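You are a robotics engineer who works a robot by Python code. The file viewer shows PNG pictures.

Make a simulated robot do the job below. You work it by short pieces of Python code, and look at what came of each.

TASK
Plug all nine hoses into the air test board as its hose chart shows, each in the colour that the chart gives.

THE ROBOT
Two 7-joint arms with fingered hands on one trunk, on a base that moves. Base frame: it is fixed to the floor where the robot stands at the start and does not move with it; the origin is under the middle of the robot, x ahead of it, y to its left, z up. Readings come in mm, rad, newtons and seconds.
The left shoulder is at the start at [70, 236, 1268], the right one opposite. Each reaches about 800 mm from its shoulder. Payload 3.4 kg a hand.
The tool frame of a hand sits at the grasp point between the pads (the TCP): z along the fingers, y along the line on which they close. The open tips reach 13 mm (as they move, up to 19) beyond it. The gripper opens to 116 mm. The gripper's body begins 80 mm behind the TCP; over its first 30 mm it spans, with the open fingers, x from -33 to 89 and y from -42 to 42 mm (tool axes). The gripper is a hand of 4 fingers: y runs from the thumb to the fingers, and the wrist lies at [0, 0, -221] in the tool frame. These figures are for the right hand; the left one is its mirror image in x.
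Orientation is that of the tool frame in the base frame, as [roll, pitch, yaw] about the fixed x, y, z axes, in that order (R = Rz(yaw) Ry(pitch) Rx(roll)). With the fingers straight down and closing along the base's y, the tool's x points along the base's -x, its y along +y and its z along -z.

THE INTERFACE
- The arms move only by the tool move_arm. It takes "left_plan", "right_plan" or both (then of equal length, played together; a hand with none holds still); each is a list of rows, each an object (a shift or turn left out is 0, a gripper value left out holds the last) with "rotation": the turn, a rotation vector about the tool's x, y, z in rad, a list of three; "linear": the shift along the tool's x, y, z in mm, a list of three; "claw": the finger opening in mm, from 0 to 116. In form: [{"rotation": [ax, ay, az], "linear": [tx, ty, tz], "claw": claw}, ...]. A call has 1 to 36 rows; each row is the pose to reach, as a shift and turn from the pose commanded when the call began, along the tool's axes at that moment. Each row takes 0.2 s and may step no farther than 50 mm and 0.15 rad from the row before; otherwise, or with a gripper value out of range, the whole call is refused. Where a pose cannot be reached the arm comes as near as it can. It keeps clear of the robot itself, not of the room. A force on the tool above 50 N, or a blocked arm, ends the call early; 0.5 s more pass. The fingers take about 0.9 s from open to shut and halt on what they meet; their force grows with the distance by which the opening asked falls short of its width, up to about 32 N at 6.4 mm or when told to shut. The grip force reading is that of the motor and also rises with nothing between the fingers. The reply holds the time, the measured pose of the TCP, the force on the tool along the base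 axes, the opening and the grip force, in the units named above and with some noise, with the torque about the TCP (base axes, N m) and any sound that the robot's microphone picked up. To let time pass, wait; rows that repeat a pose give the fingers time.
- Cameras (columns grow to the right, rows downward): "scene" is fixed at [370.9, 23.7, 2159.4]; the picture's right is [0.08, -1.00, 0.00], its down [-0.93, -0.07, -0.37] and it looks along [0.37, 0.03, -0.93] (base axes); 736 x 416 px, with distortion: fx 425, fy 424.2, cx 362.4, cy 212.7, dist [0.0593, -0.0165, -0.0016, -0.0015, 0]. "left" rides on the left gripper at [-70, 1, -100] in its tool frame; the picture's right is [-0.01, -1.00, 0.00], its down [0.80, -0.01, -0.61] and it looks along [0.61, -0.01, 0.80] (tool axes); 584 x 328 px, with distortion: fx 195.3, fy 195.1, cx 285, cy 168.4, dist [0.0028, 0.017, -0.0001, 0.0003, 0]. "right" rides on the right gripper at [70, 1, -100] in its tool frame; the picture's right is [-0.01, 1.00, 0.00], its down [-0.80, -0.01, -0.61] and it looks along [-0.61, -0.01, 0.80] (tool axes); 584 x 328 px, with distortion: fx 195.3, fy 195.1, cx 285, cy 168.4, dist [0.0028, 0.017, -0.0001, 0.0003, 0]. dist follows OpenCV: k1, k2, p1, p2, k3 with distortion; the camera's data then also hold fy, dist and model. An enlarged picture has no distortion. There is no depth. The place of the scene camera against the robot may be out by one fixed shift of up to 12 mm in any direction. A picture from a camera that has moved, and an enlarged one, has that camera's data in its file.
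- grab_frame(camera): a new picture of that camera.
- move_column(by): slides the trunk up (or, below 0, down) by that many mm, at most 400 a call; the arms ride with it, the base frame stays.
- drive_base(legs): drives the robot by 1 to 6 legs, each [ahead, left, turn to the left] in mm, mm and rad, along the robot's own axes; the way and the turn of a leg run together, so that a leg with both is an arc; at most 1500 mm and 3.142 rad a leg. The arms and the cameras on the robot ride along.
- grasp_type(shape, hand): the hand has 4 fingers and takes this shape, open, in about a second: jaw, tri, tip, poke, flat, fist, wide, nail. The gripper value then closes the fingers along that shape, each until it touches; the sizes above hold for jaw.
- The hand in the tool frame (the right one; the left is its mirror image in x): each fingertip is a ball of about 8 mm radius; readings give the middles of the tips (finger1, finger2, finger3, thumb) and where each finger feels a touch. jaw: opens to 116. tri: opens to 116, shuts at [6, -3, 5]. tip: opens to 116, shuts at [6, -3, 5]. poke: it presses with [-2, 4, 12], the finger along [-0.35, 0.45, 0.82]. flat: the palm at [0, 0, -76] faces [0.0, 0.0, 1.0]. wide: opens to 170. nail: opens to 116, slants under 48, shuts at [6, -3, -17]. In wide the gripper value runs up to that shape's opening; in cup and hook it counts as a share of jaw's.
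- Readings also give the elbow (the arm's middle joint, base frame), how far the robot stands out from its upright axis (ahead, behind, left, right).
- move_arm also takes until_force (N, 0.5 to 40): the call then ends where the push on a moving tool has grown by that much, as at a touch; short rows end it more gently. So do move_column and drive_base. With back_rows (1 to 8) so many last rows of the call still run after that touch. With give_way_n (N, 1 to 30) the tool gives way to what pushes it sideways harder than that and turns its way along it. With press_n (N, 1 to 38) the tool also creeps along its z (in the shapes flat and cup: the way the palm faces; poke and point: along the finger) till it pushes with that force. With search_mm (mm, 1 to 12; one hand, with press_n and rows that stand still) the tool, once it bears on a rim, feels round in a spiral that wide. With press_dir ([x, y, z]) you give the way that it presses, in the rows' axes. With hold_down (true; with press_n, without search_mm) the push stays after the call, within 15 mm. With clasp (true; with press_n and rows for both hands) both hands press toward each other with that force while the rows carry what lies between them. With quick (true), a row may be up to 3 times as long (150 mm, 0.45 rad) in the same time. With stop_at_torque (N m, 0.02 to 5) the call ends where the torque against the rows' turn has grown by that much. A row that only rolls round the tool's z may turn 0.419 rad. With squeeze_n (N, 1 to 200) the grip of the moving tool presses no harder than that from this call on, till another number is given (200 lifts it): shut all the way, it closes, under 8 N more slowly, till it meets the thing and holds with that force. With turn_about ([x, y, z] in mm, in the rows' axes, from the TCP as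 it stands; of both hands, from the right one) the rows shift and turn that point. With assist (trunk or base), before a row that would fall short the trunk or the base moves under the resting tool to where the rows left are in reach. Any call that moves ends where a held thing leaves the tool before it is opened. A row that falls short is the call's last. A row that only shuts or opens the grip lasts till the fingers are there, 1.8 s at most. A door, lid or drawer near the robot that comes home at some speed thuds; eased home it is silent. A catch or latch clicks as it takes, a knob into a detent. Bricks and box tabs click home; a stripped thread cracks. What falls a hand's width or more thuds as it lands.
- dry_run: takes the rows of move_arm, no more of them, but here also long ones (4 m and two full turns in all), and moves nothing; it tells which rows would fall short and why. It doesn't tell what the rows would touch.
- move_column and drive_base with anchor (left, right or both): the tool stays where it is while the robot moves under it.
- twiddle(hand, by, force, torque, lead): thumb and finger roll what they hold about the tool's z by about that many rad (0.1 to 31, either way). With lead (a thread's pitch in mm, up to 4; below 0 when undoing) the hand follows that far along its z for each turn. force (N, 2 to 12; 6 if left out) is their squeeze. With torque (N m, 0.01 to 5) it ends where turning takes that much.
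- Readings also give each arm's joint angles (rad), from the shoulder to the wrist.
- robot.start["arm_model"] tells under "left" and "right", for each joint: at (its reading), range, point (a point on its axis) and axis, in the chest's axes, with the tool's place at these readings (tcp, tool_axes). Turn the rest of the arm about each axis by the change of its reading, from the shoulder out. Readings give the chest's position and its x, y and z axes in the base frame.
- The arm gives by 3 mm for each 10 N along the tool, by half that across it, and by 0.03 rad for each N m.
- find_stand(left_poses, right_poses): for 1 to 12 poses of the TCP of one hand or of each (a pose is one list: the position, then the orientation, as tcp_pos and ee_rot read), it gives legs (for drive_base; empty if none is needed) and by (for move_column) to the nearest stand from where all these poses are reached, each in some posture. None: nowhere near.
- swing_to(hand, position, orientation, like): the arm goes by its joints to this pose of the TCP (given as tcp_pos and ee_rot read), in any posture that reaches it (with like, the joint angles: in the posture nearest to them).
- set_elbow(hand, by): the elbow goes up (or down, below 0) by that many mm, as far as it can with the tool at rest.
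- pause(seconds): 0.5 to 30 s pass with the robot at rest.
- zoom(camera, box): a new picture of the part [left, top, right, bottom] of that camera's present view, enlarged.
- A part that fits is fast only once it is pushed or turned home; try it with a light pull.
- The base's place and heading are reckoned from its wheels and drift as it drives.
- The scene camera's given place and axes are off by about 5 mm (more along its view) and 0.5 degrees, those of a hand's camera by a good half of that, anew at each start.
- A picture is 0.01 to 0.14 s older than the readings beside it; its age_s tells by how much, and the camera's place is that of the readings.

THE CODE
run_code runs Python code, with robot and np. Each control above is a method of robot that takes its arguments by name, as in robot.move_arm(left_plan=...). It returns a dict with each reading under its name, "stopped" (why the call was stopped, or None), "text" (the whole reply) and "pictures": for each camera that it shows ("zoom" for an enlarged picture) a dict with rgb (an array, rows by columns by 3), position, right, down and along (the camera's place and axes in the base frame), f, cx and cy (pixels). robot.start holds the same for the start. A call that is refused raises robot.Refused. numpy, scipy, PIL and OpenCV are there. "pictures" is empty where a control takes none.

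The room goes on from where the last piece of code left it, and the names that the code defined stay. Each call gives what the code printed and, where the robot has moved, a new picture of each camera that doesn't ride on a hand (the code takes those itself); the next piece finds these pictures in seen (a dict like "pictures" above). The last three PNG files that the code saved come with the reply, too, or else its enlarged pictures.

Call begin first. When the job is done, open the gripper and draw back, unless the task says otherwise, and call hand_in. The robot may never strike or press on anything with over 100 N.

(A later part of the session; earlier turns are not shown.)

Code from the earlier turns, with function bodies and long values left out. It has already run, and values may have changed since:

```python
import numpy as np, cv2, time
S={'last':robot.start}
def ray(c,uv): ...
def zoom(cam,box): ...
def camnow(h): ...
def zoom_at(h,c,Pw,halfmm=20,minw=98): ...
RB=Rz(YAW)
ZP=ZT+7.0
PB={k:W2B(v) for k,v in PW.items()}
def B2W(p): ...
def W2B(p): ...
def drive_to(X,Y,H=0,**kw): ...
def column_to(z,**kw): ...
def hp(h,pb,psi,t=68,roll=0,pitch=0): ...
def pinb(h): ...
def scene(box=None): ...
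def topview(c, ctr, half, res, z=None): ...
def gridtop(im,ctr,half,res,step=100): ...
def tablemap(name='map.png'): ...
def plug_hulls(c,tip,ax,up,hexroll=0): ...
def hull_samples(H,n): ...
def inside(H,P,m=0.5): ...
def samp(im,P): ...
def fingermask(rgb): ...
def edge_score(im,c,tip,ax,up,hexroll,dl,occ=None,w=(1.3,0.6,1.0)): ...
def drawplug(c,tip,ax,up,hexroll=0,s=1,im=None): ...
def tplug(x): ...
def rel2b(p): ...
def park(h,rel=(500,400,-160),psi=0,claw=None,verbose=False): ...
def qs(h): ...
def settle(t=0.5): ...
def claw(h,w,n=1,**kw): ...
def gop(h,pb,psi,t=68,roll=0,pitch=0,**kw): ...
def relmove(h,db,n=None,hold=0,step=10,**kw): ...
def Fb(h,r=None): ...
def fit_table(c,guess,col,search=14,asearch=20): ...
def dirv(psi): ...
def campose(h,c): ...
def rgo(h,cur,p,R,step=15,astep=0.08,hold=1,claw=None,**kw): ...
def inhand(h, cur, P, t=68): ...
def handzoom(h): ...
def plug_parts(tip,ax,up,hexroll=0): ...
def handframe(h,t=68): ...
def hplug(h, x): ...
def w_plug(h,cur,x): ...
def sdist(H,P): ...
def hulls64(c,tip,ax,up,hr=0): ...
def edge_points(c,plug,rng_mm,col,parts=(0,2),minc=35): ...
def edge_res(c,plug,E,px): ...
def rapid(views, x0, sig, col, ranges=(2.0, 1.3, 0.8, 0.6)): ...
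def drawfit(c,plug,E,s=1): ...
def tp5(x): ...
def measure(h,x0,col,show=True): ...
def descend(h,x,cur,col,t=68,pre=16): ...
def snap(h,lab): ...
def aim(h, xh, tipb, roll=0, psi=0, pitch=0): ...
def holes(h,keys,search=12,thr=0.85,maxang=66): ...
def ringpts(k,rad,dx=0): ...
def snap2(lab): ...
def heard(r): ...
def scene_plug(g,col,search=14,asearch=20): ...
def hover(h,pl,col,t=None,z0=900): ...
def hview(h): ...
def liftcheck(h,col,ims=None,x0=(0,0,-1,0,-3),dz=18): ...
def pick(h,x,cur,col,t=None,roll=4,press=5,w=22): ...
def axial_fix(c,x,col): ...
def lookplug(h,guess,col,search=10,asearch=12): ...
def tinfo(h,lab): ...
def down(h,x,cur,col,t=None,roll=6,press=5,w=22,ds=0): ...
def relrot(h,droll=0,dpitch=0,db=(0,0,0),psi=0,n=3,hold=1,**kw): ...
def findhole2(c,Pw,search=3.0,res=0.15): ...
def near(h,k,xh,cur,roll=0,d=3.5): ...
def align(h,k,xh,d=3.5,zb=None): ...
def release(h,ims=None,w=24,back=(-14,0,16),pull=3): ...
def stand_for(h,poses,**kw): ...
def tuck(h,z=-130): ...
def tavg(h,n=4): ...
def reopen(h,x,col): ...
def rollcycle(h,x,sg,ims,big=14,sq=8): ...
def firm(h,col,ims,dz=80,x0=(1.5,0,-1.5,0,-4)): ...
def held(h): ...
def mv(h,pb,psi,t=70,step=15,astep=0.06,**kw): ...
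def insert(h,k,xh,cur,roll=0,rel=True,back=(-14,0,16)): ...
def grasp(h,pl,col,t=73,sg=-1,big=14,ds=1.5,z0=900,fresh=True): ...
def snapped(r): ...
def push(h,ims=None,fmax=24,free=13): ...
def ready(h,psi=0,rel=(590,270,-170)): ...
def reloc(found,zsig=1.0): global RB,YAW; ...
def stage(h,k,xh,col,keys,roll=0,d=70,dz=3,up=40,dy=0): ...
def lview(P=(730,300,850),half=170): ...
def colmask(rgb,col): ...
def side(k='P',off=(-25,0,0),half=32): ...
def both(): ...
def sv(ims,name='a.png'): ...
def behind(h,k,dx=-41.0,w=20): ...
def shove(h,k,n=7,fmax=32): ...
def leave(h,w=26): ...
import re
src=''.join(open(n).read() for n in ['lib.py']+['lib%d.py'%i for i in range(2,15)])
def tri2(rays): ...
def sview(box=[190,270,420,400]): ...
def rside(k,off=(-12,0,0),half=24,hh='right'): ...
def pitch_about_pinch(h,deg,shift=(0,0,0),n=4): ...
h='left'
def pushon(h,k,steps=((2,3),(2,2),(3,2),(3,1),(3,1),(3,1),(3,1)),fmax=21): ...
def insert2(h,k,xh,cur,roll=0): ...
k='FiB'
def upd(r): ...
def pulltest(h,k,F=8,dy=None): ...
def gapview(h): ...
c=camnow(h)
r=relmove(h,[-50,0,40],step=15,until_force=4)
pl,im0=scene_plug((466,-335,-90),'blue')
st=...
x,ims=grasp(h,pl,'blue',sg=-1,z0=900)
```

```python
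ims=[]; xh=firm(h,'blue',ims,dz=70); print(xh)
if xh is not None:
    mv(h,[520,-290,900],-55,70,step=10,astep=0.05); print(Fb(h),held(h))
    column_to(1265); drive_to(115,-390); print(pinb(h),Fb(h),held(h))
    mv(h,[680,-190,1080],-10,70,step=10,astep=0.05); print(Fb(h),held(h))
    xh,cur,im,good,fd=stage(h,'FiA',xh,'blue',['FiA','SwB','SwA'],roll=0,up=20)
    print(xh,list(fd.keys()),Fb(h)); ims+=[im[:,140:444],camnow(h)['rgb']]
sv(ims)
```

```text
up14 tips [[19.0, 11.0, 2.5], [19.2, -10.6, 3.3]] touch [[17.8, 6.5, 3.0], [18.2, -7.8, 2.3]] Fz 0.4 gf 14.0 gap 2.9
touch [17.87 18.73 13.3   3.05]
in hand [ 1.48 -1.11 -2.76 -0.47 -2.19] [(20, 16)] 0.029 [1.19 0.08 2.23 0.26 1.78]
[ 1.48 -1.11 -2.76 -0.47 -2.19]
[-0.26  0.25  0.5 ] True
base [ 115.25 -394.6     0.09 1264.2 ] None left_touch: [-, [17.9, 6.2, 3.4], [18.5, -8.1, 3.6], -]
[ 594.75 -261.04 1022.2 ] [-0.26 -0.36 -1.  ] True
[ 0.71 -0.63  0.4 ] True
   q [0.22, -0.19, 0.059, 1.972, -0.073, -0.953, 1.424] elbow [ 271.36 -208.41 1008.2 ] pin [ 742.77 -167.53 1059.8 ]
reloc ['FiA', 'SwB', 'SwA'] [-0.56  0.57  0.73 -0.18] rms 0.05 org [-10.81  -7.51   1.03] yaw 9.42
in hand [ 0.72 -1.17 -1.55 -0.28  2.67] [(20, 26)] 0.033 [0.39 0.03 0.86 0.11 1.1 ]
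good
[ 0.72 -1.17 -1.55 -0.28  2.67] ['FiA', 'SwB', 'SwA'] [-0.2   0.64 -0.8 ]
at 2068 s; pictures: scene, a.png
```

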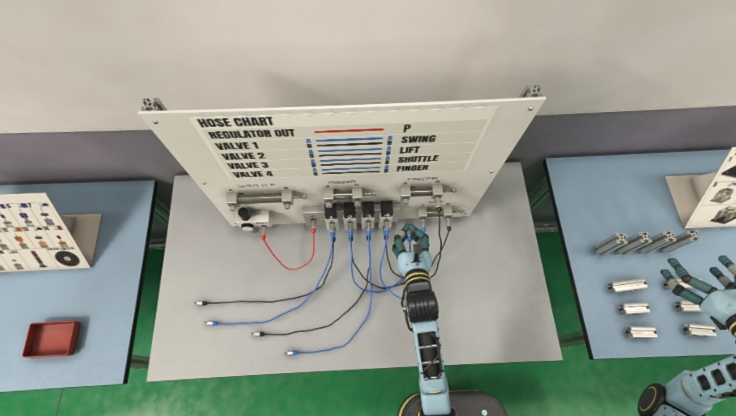

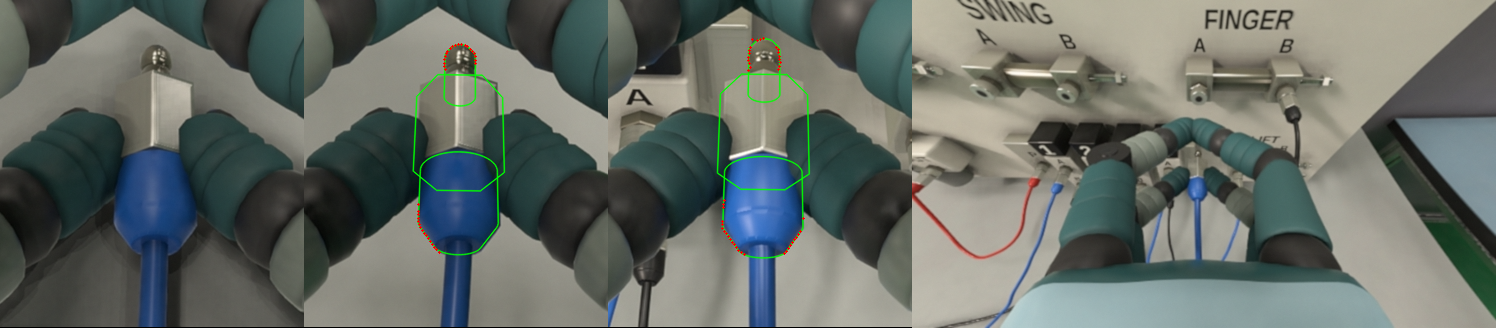

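```python
def pushon2(h,k,n=10,fmax=17.5,xmax=-8.5):
    wig=[(0,1.2),(0,-2.4),(0,1.2),(1.2,0),(-2.4,0),(1.2,0)]; iw=0
    for i in range(n+6):
        F=Fb(h); lat=np.clip(F[1:]/3.0,-0.9,0.9)*(np.abs(F[1:])>0.9)
        if F[0]>-fmax+3: d=[2.5 if F[0]>-9 else 1.6,lat[0],lat[1]]
        else:
            if iw>=len(wig): break
            d=[0.5 if F[0]>-fmax else 0,wig[iw][0],wig[iw][1]]; iw+=1
        r=relmove(h,d,n=2,hold=2); t=r.get(h+'_touch') or [None]*4; print('  push',np.round(d,1),pinb(h)-PB[k],Fb(h),'T' if t[0] or t[3] else '')
        if snapped(r): return True
        if np.hypot(*Fb(h)[1:])>8 or r['stopped'] or (pinb(h)-PB[k])[0]>xmax or t[0] or t[3]: break
    return False
def insert2(h,k,xh,cur,roll=0):
    im=near(h,k,xh,cur,roll)
    if im is None: return False,[hview(h)]
    ims=[im]; p0=pinb(h)
    r=relmove(h,[13,0,0],step=0.7,until_force=4); dd=pinb(h)-p0; print('in',dd,Fb(h),bool(r['stopped']),heard(r)); ims.append(hview(h))
    if dd[0]<4.5: return False,ims
    ok=snapped(r) or pushon2(h,k,xmax=-7.5-xh[0])
    if ok and Fb(h)[0]>-14:
        r=relmove(h,[2.0,0,0],n=2,hold=2); print('  home',pinb(h)-PB[k],Fb(h))
    ims.append(gapview(h)); print('snap' if ok else 'NO SNAP')
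    if ok: release(h,ims)
    return ok,ims
k='FiA'; ok,ims=insert2(h,k,xh,cur,0); sv(ims)
```

```text
hole score 0.94 offset [-0.49  0.01 -0.35]  by readings [-2.59 -0.8  -0.36]
in [7.28 1.12 1.3 ] [-1.81 -0.51 -1.6 ] True []
  push [ 2.5 -0.  -0.5] [-15.84   0.2   -0.03] [-3.96 -0.66 -0.2 ] 
  push [ 2.5 -0.  -0. ] [-14.31   1.57   1.77] [-7.17 -0.43 -2.  ] 
  push [ 2.5 -0.  -0.7] [-13.33   0.38   0.68] [-11.52  -1.03  -0.7 ] 
  push [ 1.6 -0.3 -0. ] [-12.97   0.12   0.18] [-13.38  -0.01  -1.4 ] 
  push [ 1.6 -0.  -0.5] [-12.48   0.23   0.18] [-15.13   0.48  -2.2 ] 
  push [0.5 0.  1.2] [-12.47   0.43   0.69] [-15.72   1.19  -3.2 ] 
  push [ 0.5  0.  -2.4] [-11.94   0.45   0.28] [-16.29   0.78  -0.6 ] 
  push [0.5 0.  1.2] [-10.89   2.09   0.69] [-16.79   0.86  -3.2 ] 
   [sound] ['heard: snap']
  push [0.5 1.2 0. ] [-8.4   1.49 -0.52] [-12.28  -1.31  -1.5 ] 
  home [-8.13  1.54 -0.81] [-15.8   -1.13  -1.5 ]
snap
pull test F [ 5.97 -1.29 -0.1 ] moved [-0.24  0.06 -0.11] []
back [-0.21 -0.07  0.2 ] None []
at 2094 s; pictures: scene, a.png
```

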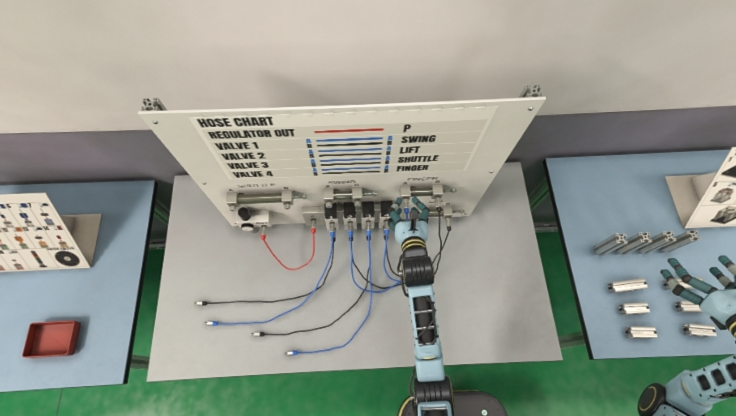

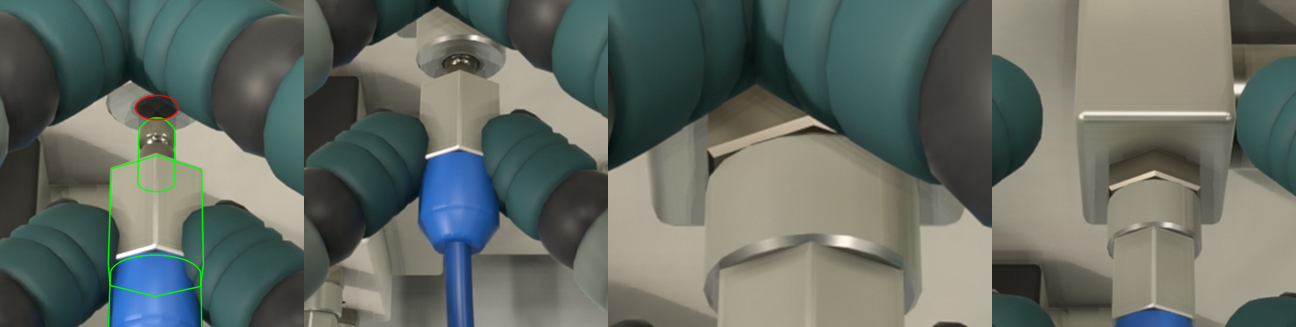

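```python
r=relmove(h,[-50,0,40],step=15,until_force=4); print(r['stopped'])
r=relmove(h,[-100,0,30],step=25)
tuck('left',-70)
S['org'][2]=0.3
h='right'
pl,im0=scene_plug((475,185,90),'blue')
st=stand_for(h,[hp(h,np.r_[pl[:2],ZP],pl[2],73),hp(h,np.r_[pl[:2],ZP+120],pl[2],73)],Xs=(-20,10,40,70),Ys=(60,100,140,180,220,260),Zs=(1140,1175))
st2=stand_for(h,[hp(h,PB['ShA']+[-90,0,20],0,70),hp(h,PB['ShA']+[-10,0,0],0,70)],Xs=(100,130,160),Ys=(380,420,460,500,540),Zs=(1200,1260,1320))
drive_to(st[0],st[1]); 
tablemap()
```

```text
None
scene plug [474.72 182.46  92.3 ] 0.57
stand [  70  100    0 1175] score 0.60
stand [ 100  500    0 1260] score 0.60
base [  65.2   121.07    0.72 1263.8 ] None
at 2104 s; pictures: scene, map.png
```

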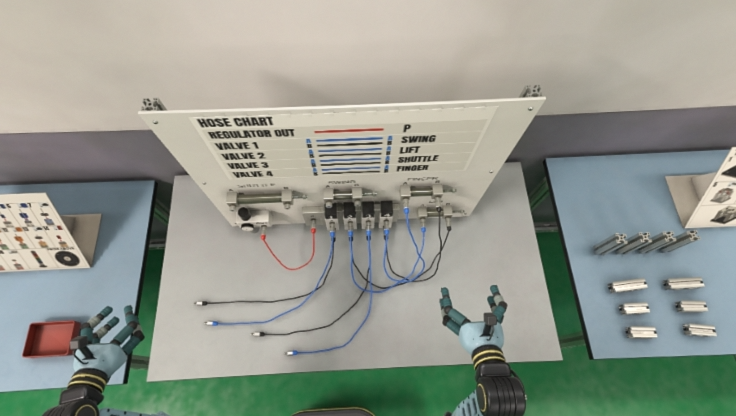

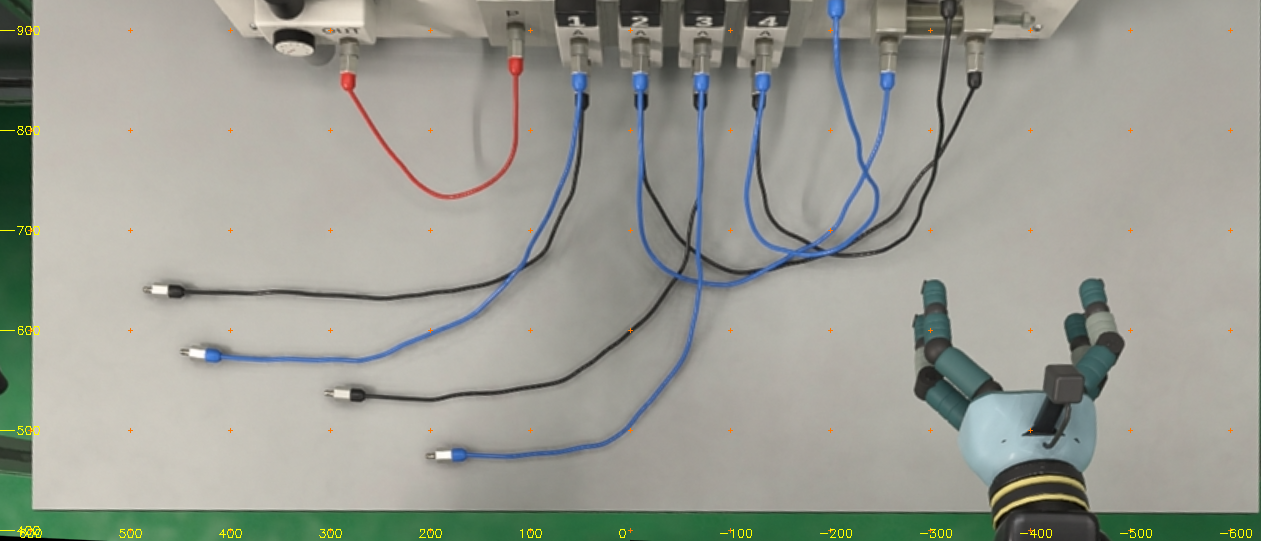

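```python
column_to(1165)
ready(h,45,rel=(520,180,-170))
x,ims=grasp(h,pl,'blue',sg=-1,z0=900); sv(ims)
```

```text
q [0.059, -0.007, -0.188, 1.677, 1.253, -1.468, 0.209] elbow [ 183.15 -110.75  891.7 ] pin [475.44 159.97 828.13]
look [471.92 193.49  92.97] 0.48
look2 [472.45 193.32  92.83] 0.5
down z=788.0 tips [[-19.5, 16.2, 3.8], [-17.7, -16.9, 4.7]] touch [None, [-23.9, -18.9, 13.0]] Fz 4.5 gf 0.1 gap 17.9
sq tips [[-18.4, 12.9, 5.0], [-19.1, -14.1, 5.2]] touch [[-20.5, 7.8, 4.9], [-19.7, -8.8, 6.2]] Fz 3.2 gf 7.7 gap 3.1
up tips [[-18.5, 12.4, 4.5], [-18.6, -12.5, 4.1]] touch [[-20.1, 8.9, 5.1], [-19.3, -5.9, 3.3]] Fz -0.7 gf 8.0 gap 3.1
tilt tips [[-18.5, 12.4, 4.5], [-18.6, -12.5, 4.1]] touch [[-20.2, 9.0, 4.2], [-18.7, -6.0, 3.7]] Fz -0.5 gf 8.0 gap 3.1
set tips [[-18.5, 12.4, 4.5], [-18.6, -12.5, 4.1]] touch [[-19.7, 8.9, 6.6], [-18.3, -5.2, 3.6]] Fz 5.4 gf 7.9 gap 3.1
0 tips [[-18.5, 12.4, 4.5], [-18.6, -12.5, 4.1]] touch [[-19.2, 8.5, 6.7], [-18.1, -5.3, 3.8]] Fz 6.7 gf 8.3 gap 3.1
1 tips [[-18.5, 12.4, 4.5], [-18.6, -12.5, 4.1]] touch [[-19.6, 8.9, 6.5], [-17.7, -5.9, 3.2]] Fz 7.5 gf 8.0 gap 3.3
2 tips [[-18.5, 12.4, 4.5], [-18.6, -12.5, 4.1]] touch [[-19.8, 10.3, 7.3], [-19.5, -7.1, 3.6]] Fz 10.2 gf 7.7 gap 3.2
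at 2134 s; pictures: scene, a.png
```

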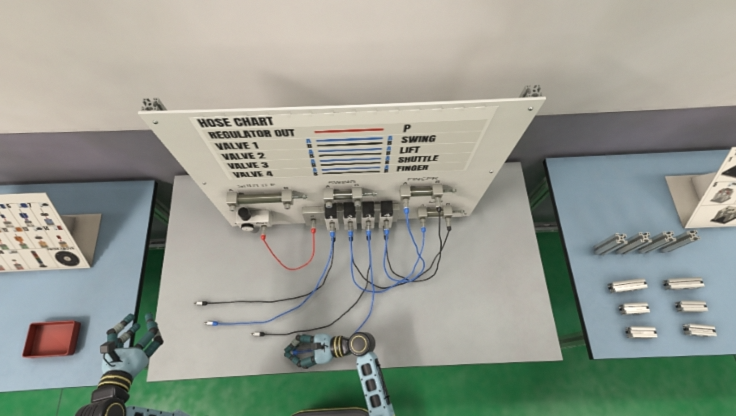

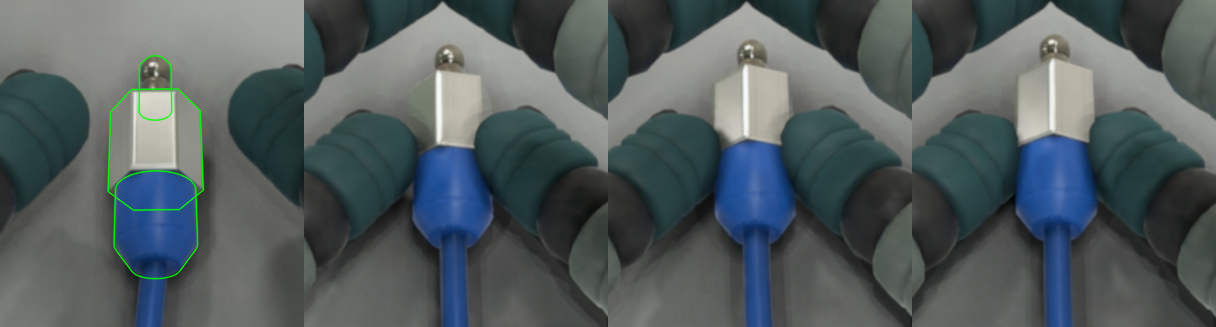

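```python
ims=[]; xh=firm(h,'blue',ims,dz=70); print(xh)
if xh is not None:
    mv(h,[590,210,920],50,70,step=10,astep=0.05); print(Fb(h),held(h))
    column_to(1265); print(pinb(h),Fb(h),held(h))
    mv(h,[660,230,1060],35,70,step=10,astep=0.05); print(Fb(h),held(h))
    drive_to(110,470,anchor='right'); print(pinb(h),Fb(h),held(h)); qs(h)
    mv(h,[700,280,1075],10,70,step=10,astep=0.05); print(Fb(h),held(h))
    xh,cur,im,good,fd=stage(h,'ShA',xh,'blue',['ShA','ShB','SwA'],roll=0,up=20)
    print(xh,list(fd.keys()),Fb(h)); ims+=[im[:,140:444],camnow(h)['rgb']]
sv(ims)
```

```text
up14 tips [[-18.5, 12.4, 4.5], [-18.8, -10.3, 4.2]] touch [[-18.2, 7.6, 3.2], [-18.0, -5.6, 3.9]] Fz 0.3 gf 14.2 gap 3.1
touch [18.57 18.27 14.1   3.97]
in hand [ 3.42 -1.11 -1.55  0.43 -2.98] [(15, 18)] 0.015 [0.41 0.03 0.86 0.11 0.84]
[ 3.42 -1.11 -1.55  0.43 -2.98]
[-0.12  0.53 -0.4 ] True
[ 589.84  208.28 1021.5 ] [ 0.43 -0.48 -0.3 ] True
[0.41 0.03 0.2 ] True
base [ 109.02  467.77   -0.19 1264.7 ] None right_touch: [-, [-19.2, 7.9, 4.0], [-18.3, -6.4, 4.4], -]
[ 659.97  234.14 1060.01] [ 0.35  0.25 -0.6 ] True
   q [-0.019, 0.707, 0.07, 2.065, 1.21, -0.806, 1.154] elbow [ 208.13   55.09 1061.4 ] pin [ 659.97  234.14 1060.01]
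[ 0.07 -0.21  0.8 ] True
   q [0.246, 0.065, -0.281, 1.943, -0.243, -0.977, 1.922] elbow [ 275.03  223.72 1008.3 ] pin [ 741.64  306.97 1059.28]
reloc: nothing seen
in hand [ 3.1  -1.17 -0.65  1.37  6.05] [(25, 29)] 0.04 [0.31 0.03 0.69 0.11 1.01]
CHECK
[ 3.1  -1.17 -0.65  1.37  6.05] [] [0.15 0.28 0.2 ]
at 2165 s; pictures: scene, a.png
```

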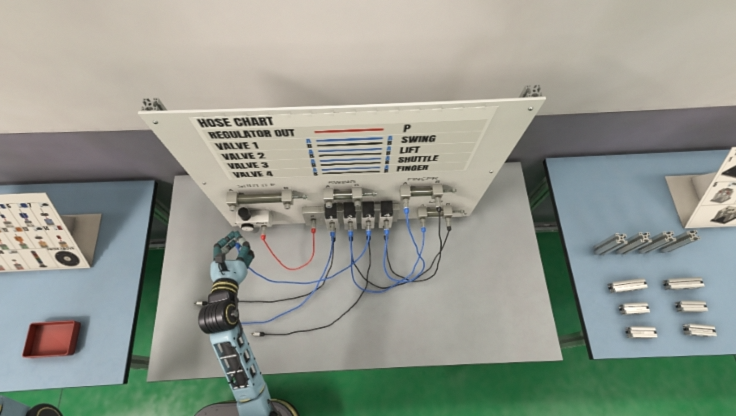

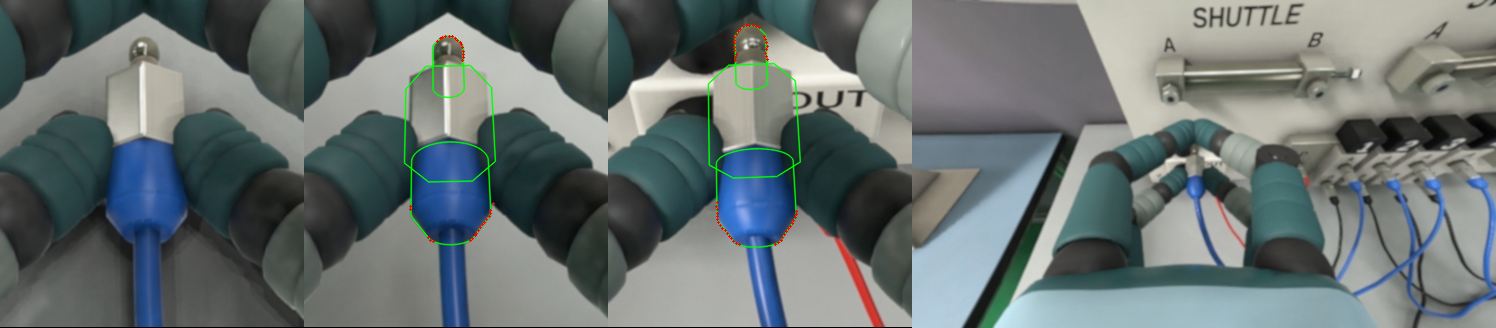

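```python
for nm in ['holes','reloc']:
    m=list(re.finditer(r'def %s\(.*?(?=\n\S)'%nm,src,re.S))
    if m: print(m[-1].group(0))
c=camnow(h)
for kk,uv in (('ShA',(259,95)),('ShB',(408,91))):
    o,d=ray(c,uv); ob=W2B(o); db=RB.T@d; t=(PB[kk][2]-ob[2])/db[2]; print(kk,ob+t*db-PB[kk])
```

```text
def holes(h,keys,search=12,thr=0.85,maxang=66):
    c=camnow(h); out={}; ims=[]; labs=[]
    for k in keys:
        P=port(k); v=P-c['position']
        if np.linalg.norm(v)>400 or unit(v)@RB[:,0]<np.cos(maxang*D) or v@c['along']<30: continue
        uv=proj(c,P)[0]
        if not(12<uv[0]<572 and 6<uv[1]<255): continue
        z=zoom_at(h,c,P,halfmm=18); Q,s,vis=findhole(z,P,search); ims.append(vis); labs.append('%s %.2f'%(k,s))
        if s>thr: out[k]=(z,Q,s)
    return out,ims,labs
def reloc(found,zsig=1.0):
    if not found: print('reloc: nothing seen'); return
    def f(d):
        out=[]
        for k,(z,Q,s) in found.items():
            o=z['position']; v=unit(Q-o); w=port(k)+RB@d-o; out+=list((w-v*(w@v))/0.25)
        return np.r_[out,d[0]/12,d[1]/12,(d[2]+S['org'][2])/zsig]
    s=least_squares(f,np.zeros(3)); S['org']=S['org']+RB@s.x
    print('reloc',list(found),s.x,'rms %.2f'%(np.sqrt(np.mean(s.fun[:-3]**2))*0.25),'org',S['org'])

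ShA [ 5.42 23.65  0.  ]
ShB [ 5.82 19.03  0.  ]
at 2165 s; pictures: none, as the robot has not moved
```

```python
S['org']=S['org']+RB@np.array([5.5,21.5,0])
xh,cur,im,good,fd=stage(h,'ShA',xh,'blue',['ShA','ShB','SwA'],roll=0,up=6)
print(xh,list(fd.keys()),Fb(h)); 
x3,im3,info=measure(h,xh+[0,0,0,0,10],'blue')
sv([im[:,140:444],im3[:,140:444],hview(h),camnow(h)['rgb']])
```

```text
q [0.382, -0.009, -0.309, 1.855, -0.234, -1.196, 1.899] elbow [ 309.36  226.02 1020.7 ] pin [ 740.45  308.59 1058.17]
reloc ['ShA', 'ShB'] [-8.18  3.74  0.54  0.65] rms 0.05 org [-13.35   8.     0.84] yaw 10.07
in hand [ 3.16 -1.27 -0.85  1.22  5.4 ] [(24, 29)] 0.02 [0.3  0.03 0.65 0.1  0.91]
good
[ 3.16 -1.27 -0.85  1.22  5.4 ] ['ShA', 'ShB'] [ 0.02  0.1  -0.8 ]
in hand [ 3.15 -1.27 -0.83  1.22  5.4 ] [(24, 29)] 0.019 [0.29 0.03 0.64 0.1  0.9 ]
at 2167 s; pictures: scene, a.png
```

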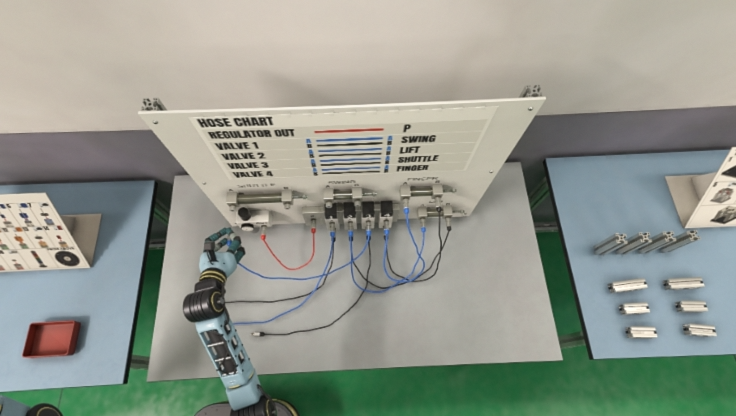

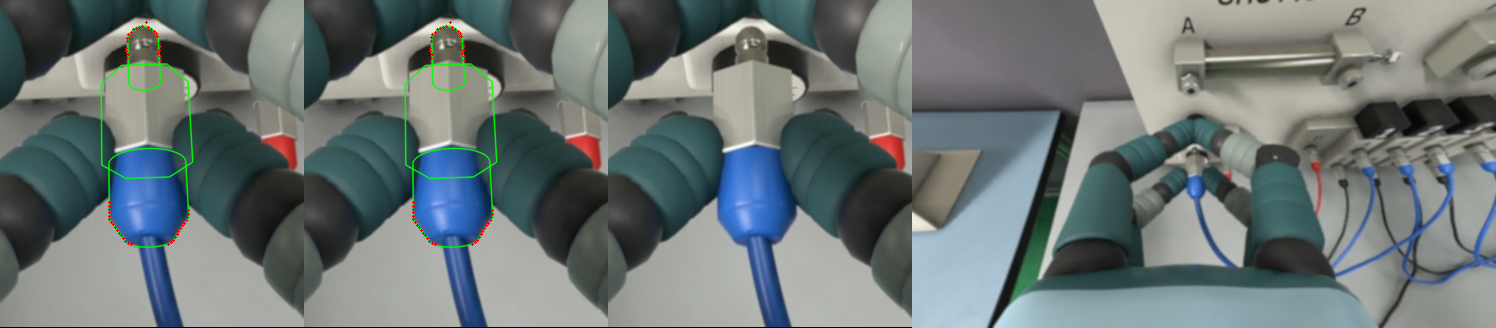

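```python
k='ShA'; ok,ims=insert2(h,k,xh,cur,0); sv(ims)
```

```text
hole score 0.27 offset [-1.35  1.2  -0.85]  by readings [-3.8  -0.85 -0.22]
in [ 8.46  0.01 -1.38] [-1.71  0.1  -2.2 ] True []
  push [ 2.5  0.  -0.7] [-17.13  -0.71   1.7 ] [-4.58  1.12 -0.9 ] 
  push [ 2.5  0.4 -0. ] [-16.6   -0.51   1.91] [-7.27  0.78 -1.  ] 
  push [ 2.5  0.  -0.3] [-15.36  -0.54   0.53] [-11.11  -0.77  -0.7 ] 
  push [ 1.6 -0.  -0. ] [-14.74  -0.24   0.43] [-12.96  -0.34  -1.  ] 
  push [ 1.6 -0.  -0.3] [-15.2   -1.68   2.03] [-15.34  -0.02  -2.1 ] 
  push [0.5 0.  1.2] [-15.14  -1.8    2.24] [-16.03   1.22  -3.  ] 
   [sound] ['heard: snap']
  push [ 0.5  0.  -2.4] [-11.25  -0.33   0.32] [-10.85   0.1   -1.4 ] 
  home [-11.11  -0.36   0.31] [-13.08  -1.03  -1.1 ]
snap
pull test F [ 4.37 -0.57  1.2 ] moved [-0.26  0.05 -0.01] []
back [ 1.04  0.73 -0.1 ] None []
at 2189 s; pictures: scene, a.png
```

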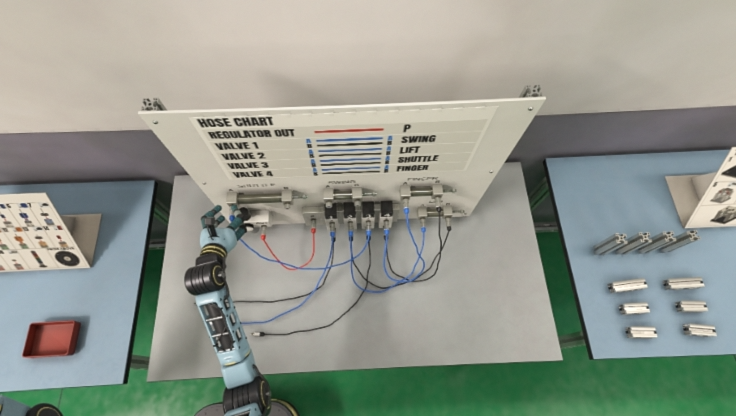

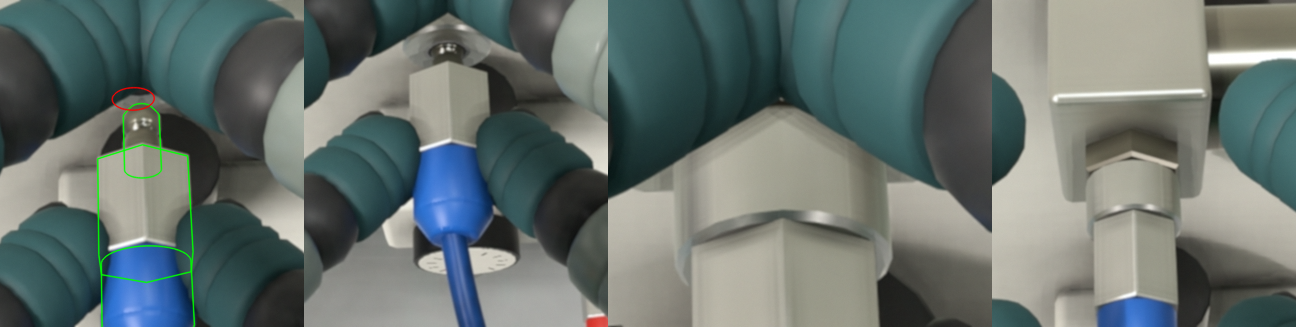

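```python
r=relmove(h,[-50,0,40],step=15,until_force=4); print(r['stopped'])
r=relmove(h,[-100,0,30],step=25)
tuck('right',-100)
S['org'][2]=0.3
pl,im0=scene_plug((537,288,82),'black')
st=stand_for(h,[hp(h,np.r_[pl[:2],ZP],pl[2],73),hp(h,np.r_[pl[:2],ZP+120],pl[2],73)],Xs=(40,70,100,130),Ys=(160,200,240,280,320),Zs=(1140,1175))
st2=stand_for(h,[hp(h,PB['ShB']+[-90,0,20],0,66),hp(h,PB['ShB']+[-10,0,0],0,66)],Xs=(100,130,160),Ys=(240,280,320,360,400),Zs=(1200,1260,1320))
drive_to(st[0],st[1]); tablemap()
```

```text
None
scene plug [535.57 283.79  85.8 ] 0.63
stand [ 100  320    0 1140] score 0.60
stand [ 100  400    0 1200] score 0.60
base [ 103.45  322.58   -0.16 1265.7 ] None
at 2198 s; pictures: scene, map.png
```

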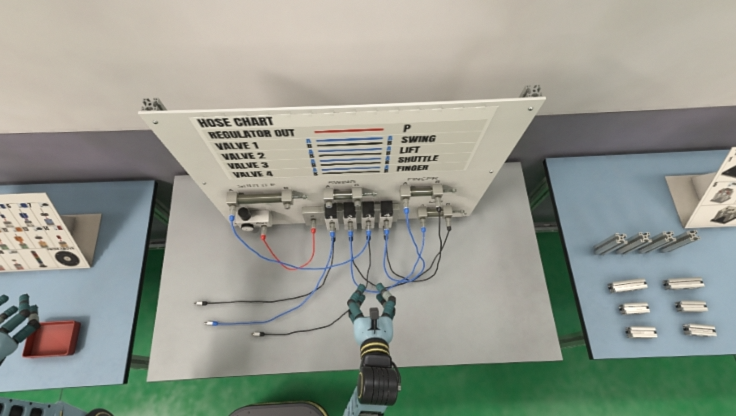

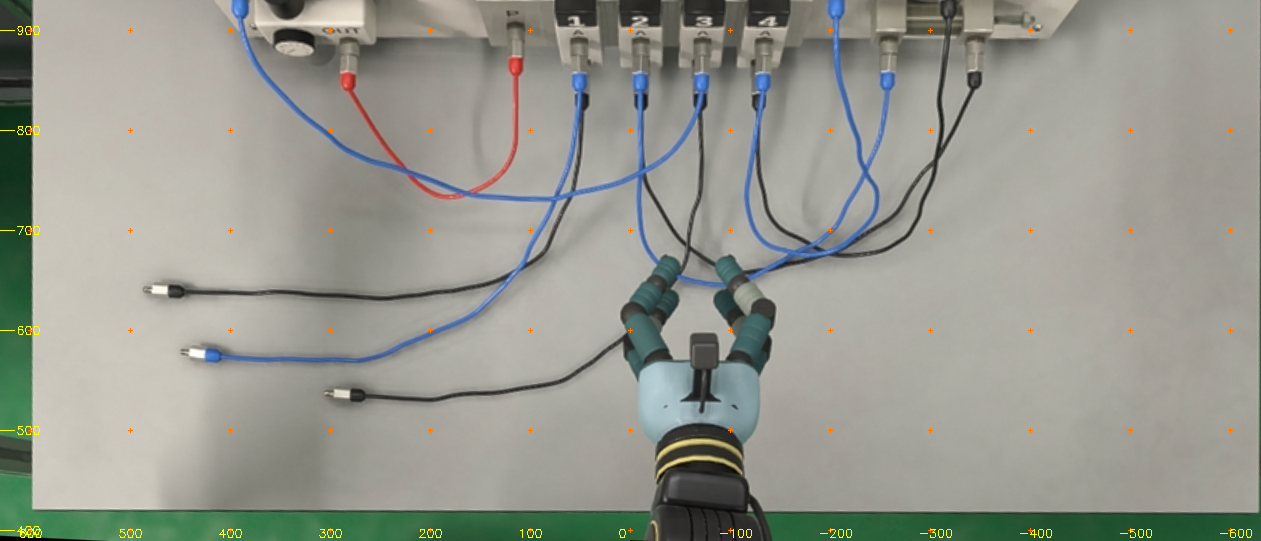

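```python
column_to(1145)
ready(h,45,rel=(500,150,-170))
x,ims=grasp(h,pl,'black',sg=-1,z0=900); sv(ims)
```

```text
q [0.045, 0.065, 0.052, 1.744, 1.34, -1.604, 0.218] elbow [214.72  63.83 873.3 ] pin [535.08 262.49 827.32]
look [535.14 277.18  86.36] 0.51
look2 [535.01 277.89  86.33] 0.47
down z=787.2 tips [[-18.8, 16.9, 5.6], [-18.5, -17.4, 4.4]] touch [None, [-24.4, -18.7, 12.0]] Fz 4.6 gf 0.0 gap 18.5
sq tips [[-18.5, 10.6, 4.0], [-18.8, -16.3, 4.0]] touch [[-19.9, 6.1, 4.4], [-21.0, -12.4, 5.9]] Fz 4.1 gf 8.1 gap 5.1
up tips [[-18.5, 10.6, 4.0], [-19.2, -14.9, 4.1]] touch [[-20.2, 6.6, 5.3], [-18.8, -8.8, 4.7]] Fz 0.8 gf 7.9 gap 4.0
tilt tips [[-18.5, 10.6, 4.0], [-19.2, -14.9, 4.1]] touch [[-19.7, 5.6, 5.1], [-20.3, -9.8, 4.7]] Fz 0.0 gf 7.9 gap 4.0
set tips [[-18.5, 10.6, 4.0], [-19.2, -14.9, 4.1]] touch [[-20.9, 5.8, 4.7], [-19.3, -9.4, 3.5]] Fz 4.5 gf 8.4 gap 4.0
0 tips [[-18.5, 10.6, 4.0], [-19.2, -14.9, 4.1]] touch [[-20.4, 5.4, 6.4], [-17.3, -9.1, 4.2]] Fz 4.7 gf 8.1 gap 3.9
1 tips [[-18.5, 10.6, 4.0], [-19.2, -14.9, 4.1]] touch [[-19.8, 7.6, 6.5], [-18.0, -9.2, 4.1]] Fz 8.3 gf 7.7 gap 4.0
2 tips [[-18.5, 10.6, 4.0], [-19.2, -14.9, 4.1]] touch [[-19.6, 6.9, 6.4], [-19.1, -9.3, 4.2]] Fz 9.6 gf 8.0 gap 4.0
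at 2226 s; pictures: scene, a.png
```

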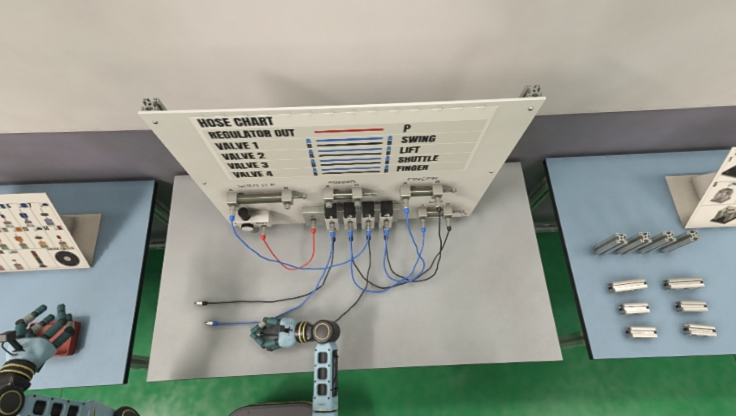

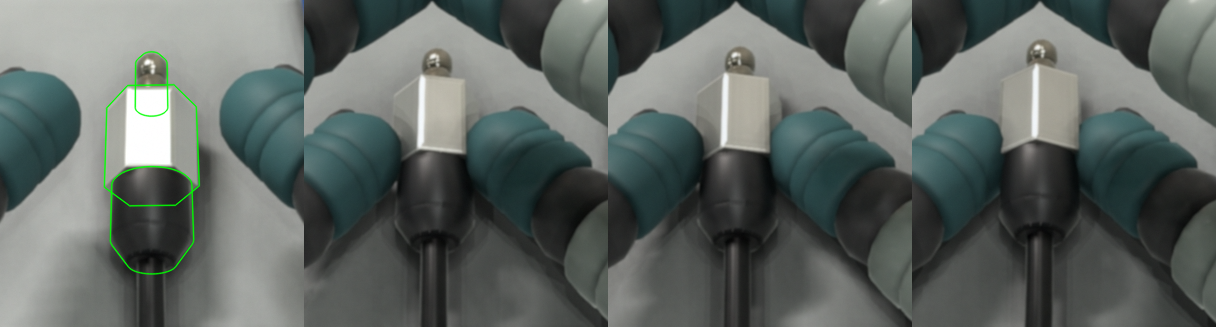

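```python
ims=[]; xh=firm(h,'black',ims,dz=70,x0=(1.8,1.5,-1.5,0,-4)); print(xh)
if xh is not None:
    mv(h,[580,200,920],50,70,step=10,astep=0.05); print(Fb(h),held(h))
    column_to(1255); print(pinb(h),Fb(h),held(h))
    mv(h,[640,150,1060],25,70,step=10,astep=0.05); print(Fb(h),held(h))
    drive_to(115,370,anchor='right'); print(pinb(h),Fb(h),held(h)); qs(h)
    mv(h,[700,155,1075],5,70,step=10,astep=0.05); print(Fb(h),held(h))
    xh,cur,im,good,fd=stage(h,'ShB',xh,'black',['ShB','SwA','SwB'],roll=0,up=20)
    print(xh,list(fd.keys()),Fb(h)); ims+=[im[:,140:444],camnow(h)['rgb']]
sv(ims)
```

```text
up14 tips [[-18.7, 10.1, 4.0], [-19.0, -14.5, 3.3]] touch [[-19.2, 5.7, 3.8], [-18.6, -9.2, 3.6]] Fz 0.4 gf 13.8 gap 3.9
touch [19.23 17.83 13.6   3.5 ]
in hand [ 2.06  1.77 -1.14 -0.4  -3.64] [(22, 32)] 0.025 [0.26 0.03 0.55 0.09 0.57]
[ 2.06  1.77 -1.14 -0.4  -3.64]
[-0.63 -0.7   0.5 ] True
[ 581.08  199.62 1028.81] [ 0.7  -0.63 -0.7 ] True
[-0.51 -0.01  0.6 ] True
base [ 118.49  370.08   -0.22 1254.7 ] None right_touch: [-, [-18.6, 4.1, 3.6], [-18.2, -8.5, 3.9], -]
[ 639.05  150.75 1061.5 ] [ 0.57 -0.81 -1.5 ] True
   q [0.005, -0.08, 0.288, 2.299, 0.67, -1.285, 0.97] elbow [217.18 146.88 980.  ] pin [ 639.05  150.75 1061.5 ]
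[0.21 0.06 0.4 ] True
   q [0.204, -0.145, 0.01, 1.988, -0.068, -0.934, 1.482] elbow [268.28 174.37 996.5 ] pin [ 743.22  157.07 1057.65]
reloc ['ShB', 'SwA', 'SwB'] [ 0.17 -2.23  0.85  0.36] rms 0.14 org [-11.5    0.66   1.15] yaw 10.44
in hand [ 2.15  1.8  -1.15 -0.21  1.27] [(24, 33)] 0.025 [0.26 0.02 0.54 0.08 0.59]
good
[ 2.15  1.8  -1.15 -0.21  1.27] ['ShB', 'SwA', 'SwB'] [ 0.32 -0.47 -0.1 ]
at 2250 s; pictures: scene, a.png
```

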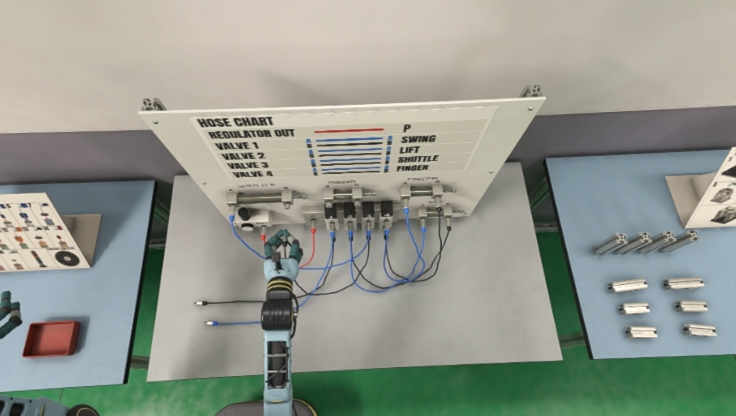

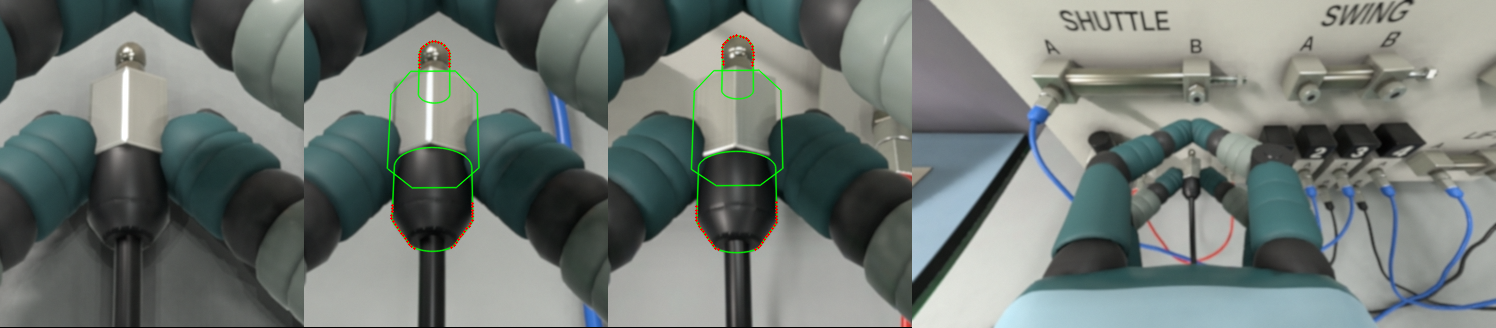

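```python
k='ShB'; ok,ims=insert2(h,k,xh,cur,0); sv(ims)
```

```text
hole score 0.92 offset [0.07 0.3  0.06]  by readings [-1.59  0.66 -1.35]
in [ 7.08 -0.19  2.3 ] [-1.05 -0.72 -0.5 ] True []
  push [ 2.5 -0.  -0. ] [-18.47  -2.39   1.91] [-5.2  -0.06 -1.4 ] 
  push [ 2.5 -0.  -0.5] [-16.35  -3.59   1.41] [-6.73 -0.08 -0.1 ] 
  push [ 2.5 -0.  -0. ] [-15.61  -3.35   0.23] [-10.68  -0.57  -0.2 ] 
  push [ 1.6 -0.  -0. ] [-13.62  -2.3    0.34] [-13.29  -0.4   -1.2 ] 
  push [ 1.6 -0.  -0.4] [-13.21  -2.27   0.34] [-14.83  -1.03  -0.1 ] 
  push [0.5 0.  1.2] [-14.51  -3.16   1.34] [-16.71  -0.18  -2.6 ] 
   [sound] ['heard: snap']
  push [ 0.5  0.  -2.4] [-9.95 -2.77 -0.48] [-11.88  -1.57  -0.9 ] 
  home [-9.65 -2.82 -0.58] [-13.92  -0.49  -0.9 ]
snap
pull test F [ 4.44 -0.21  0.1 ] moved [-0.27 -0.04 -0.11] []
back [-0.47  0.19  0.  ] None []
at 2274 s; pictures: scene, a.png
```

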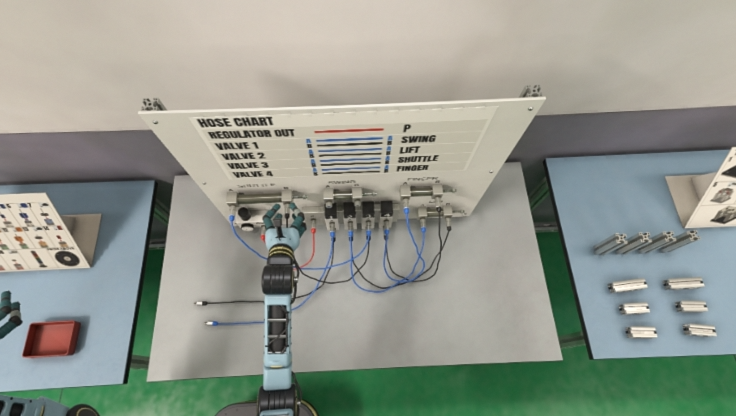

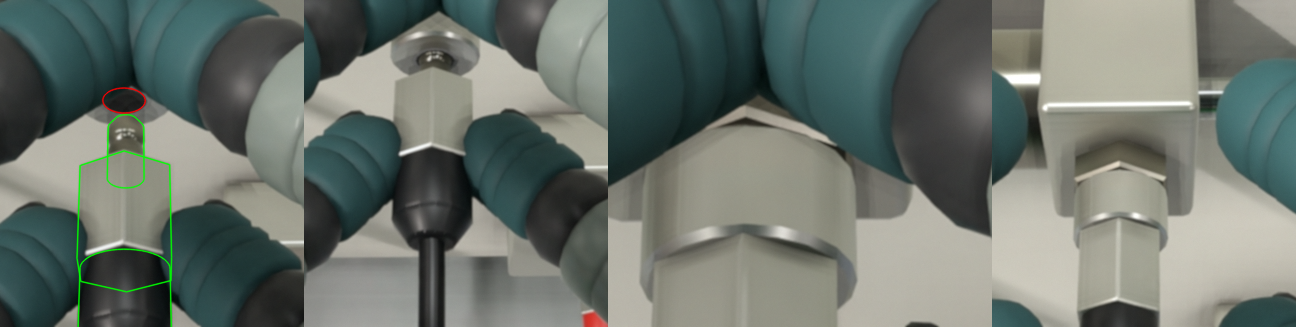

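```python
r=relmove(h,[-50,0,40],step=15,until_force=4); print(r['stopped'])
r=relmove(h,[-100,0,30],step=25)
park('right',(470,480,-100))
S['org'][2]=0.3
tablemap()
pl,im0=scene_plug((640,468,90),'black')
st=stand_for(h,[hp(h,np.r_[pl[:2],ZP],pl[2],73),hp(h,np.r_[pl[:2],ZP+120],pl[2],73)],Xs=(130,160,190,220),Ys=(340,380,420,460,500),Zs=(1140,1175))
```

```text
None
scene plug [639.17 465.08  86.43] 0.69
stand [ 130  420    0 1140] score 0.59
at 2281 s; pictures: scene, map.png
```

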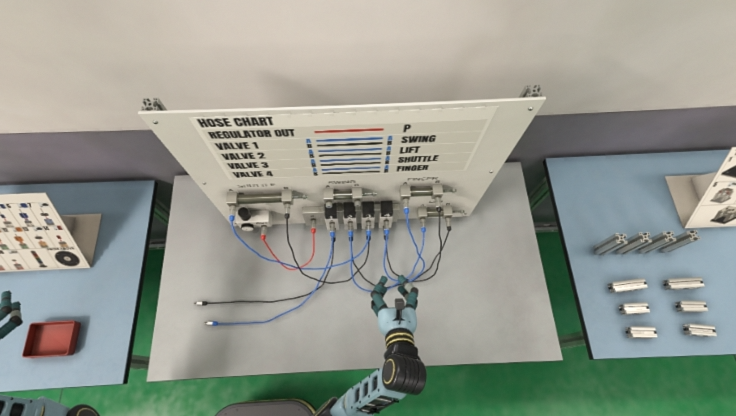

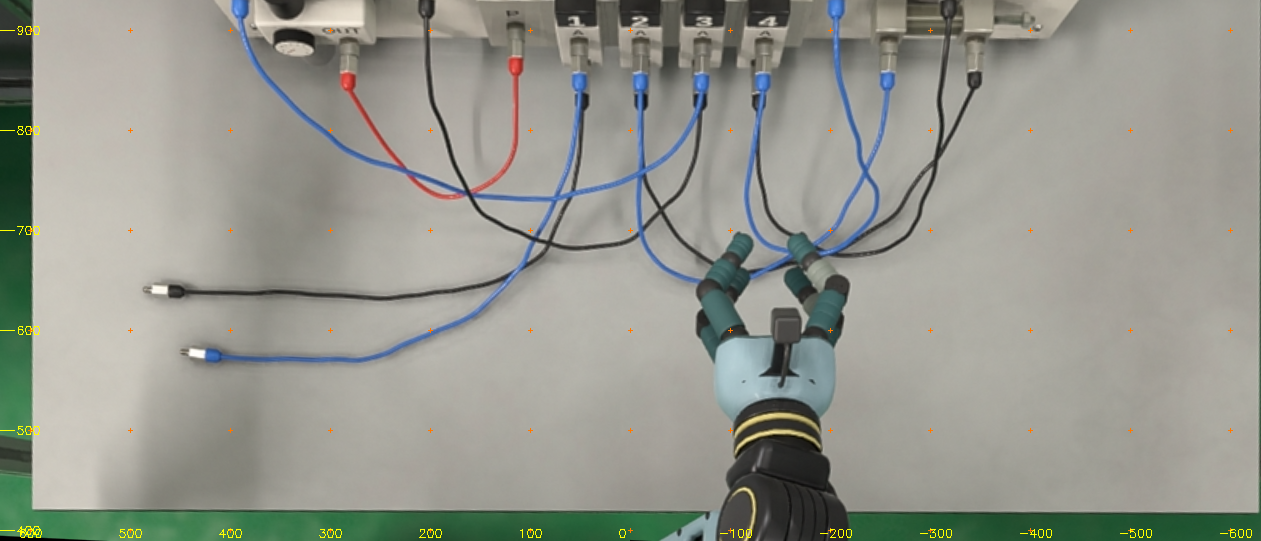

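```python
pl,im0=scene_plug((576,430,87),'blue')
st=stand_for(h,[hp(h,np.r_[pl[:2],ZP],pl[2],73),hp(h,np.r_[pl[:2],ZP+120],pl[2],73)],Xs=(100,130,160),Ys=(340,380,420,460),Zs=(1140,1175))
ready(h,45,rel=(480,130,-170))
drive_to(st[0],st[1]); column_to(st[3]); print(pinb(h))
x,ims=grasp(h,pl,'blue',sg=-1,z0=900); sv(ims)
```

```text
scene plug [575.77 427.81  82.86] 0.55
stand [ 130  380    0 1175] score 0.60
base [ 124.55  379.25   -0.47 1256.2 ] None 
[ 608.27  247.56 1002.1 ]
   q [0.059, -0.141, -0.042, 1.625, 1.117, -1.461, 0.157] elbow [240.86 182.63 905.3 ] pin [572.53 404.55 826.63]
   axial fix -2.5 (65)
look [577.45 427.72  82.25] 0.32
look2 [577.32 428.63  82.63] 0.43
down z=787.6 tips [[-18.9, 17.0, 4.6], [-18.8, -17.3, 4.8]] touch [None, [-24.2, -18.1, 12.1]] Fz 3.5 gf 0.1 gap 17.2
sq tips [[-19.0, 13.4, 3.6], [-18.6, -13.2, 3.8]] touch [[-20.8, 8.1, 4.9], [-20.3, -7.6, 4.5]] Fz 2.0 gf 8.1 gap 2.7
up tips [[-18.3, 11.7, 4.2], [-18.8, -11.1, 3.2]] touch [[-19.0, 9.2, 4.0], [-18.9, -5.0, 3.5]] Fz -0.2 gf 8.5 gap 2.7
tilt tips [[-18.3, 11.7, 4.2], [-18.8, -11.1, 3.2]] touch [[-18.5, 8.5, 4.1], [-19.4, -5.5, 3.7]] Fz -0.2 gf 7.8 gap 2.7
set tips [[-18.3, 11.7, 4.2], [-18.8, -11.1, 3.2]] touch [[-19.0, 8.3, 4.0], [-18.7, -5.5, 4.1]] Fz 4.1 gf 7.7 gap 2.7
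0 tips [[-19.3, 11.2, 3.8], [-18.8, -11.1, 3.2]] touch [[-18.6, 8.7, 4.6], [-18.3, -5.0, 3.5]] Fz 3.3 gf 8.7 gap 2.7
1 tips [[-19.3, 11.2, 3.8], [-18.8, -11.1, 3.2]] touch [[-20.0, 10.6, 7.2], [-18.0, -5.0, 2.9]] Fz 6.8 gf 7.8 gap 2.7
2 tips [[-19.3, 11.2, 3.8], [-18.8, -11.1, 3.2]] touch [[-19.6, 9.4, 6.1], [-18.8, -6.0, 3.6]] Fz 7.4 gf 8.4 gap 2.7
at 2310 s; pictures: scene, a.png
```

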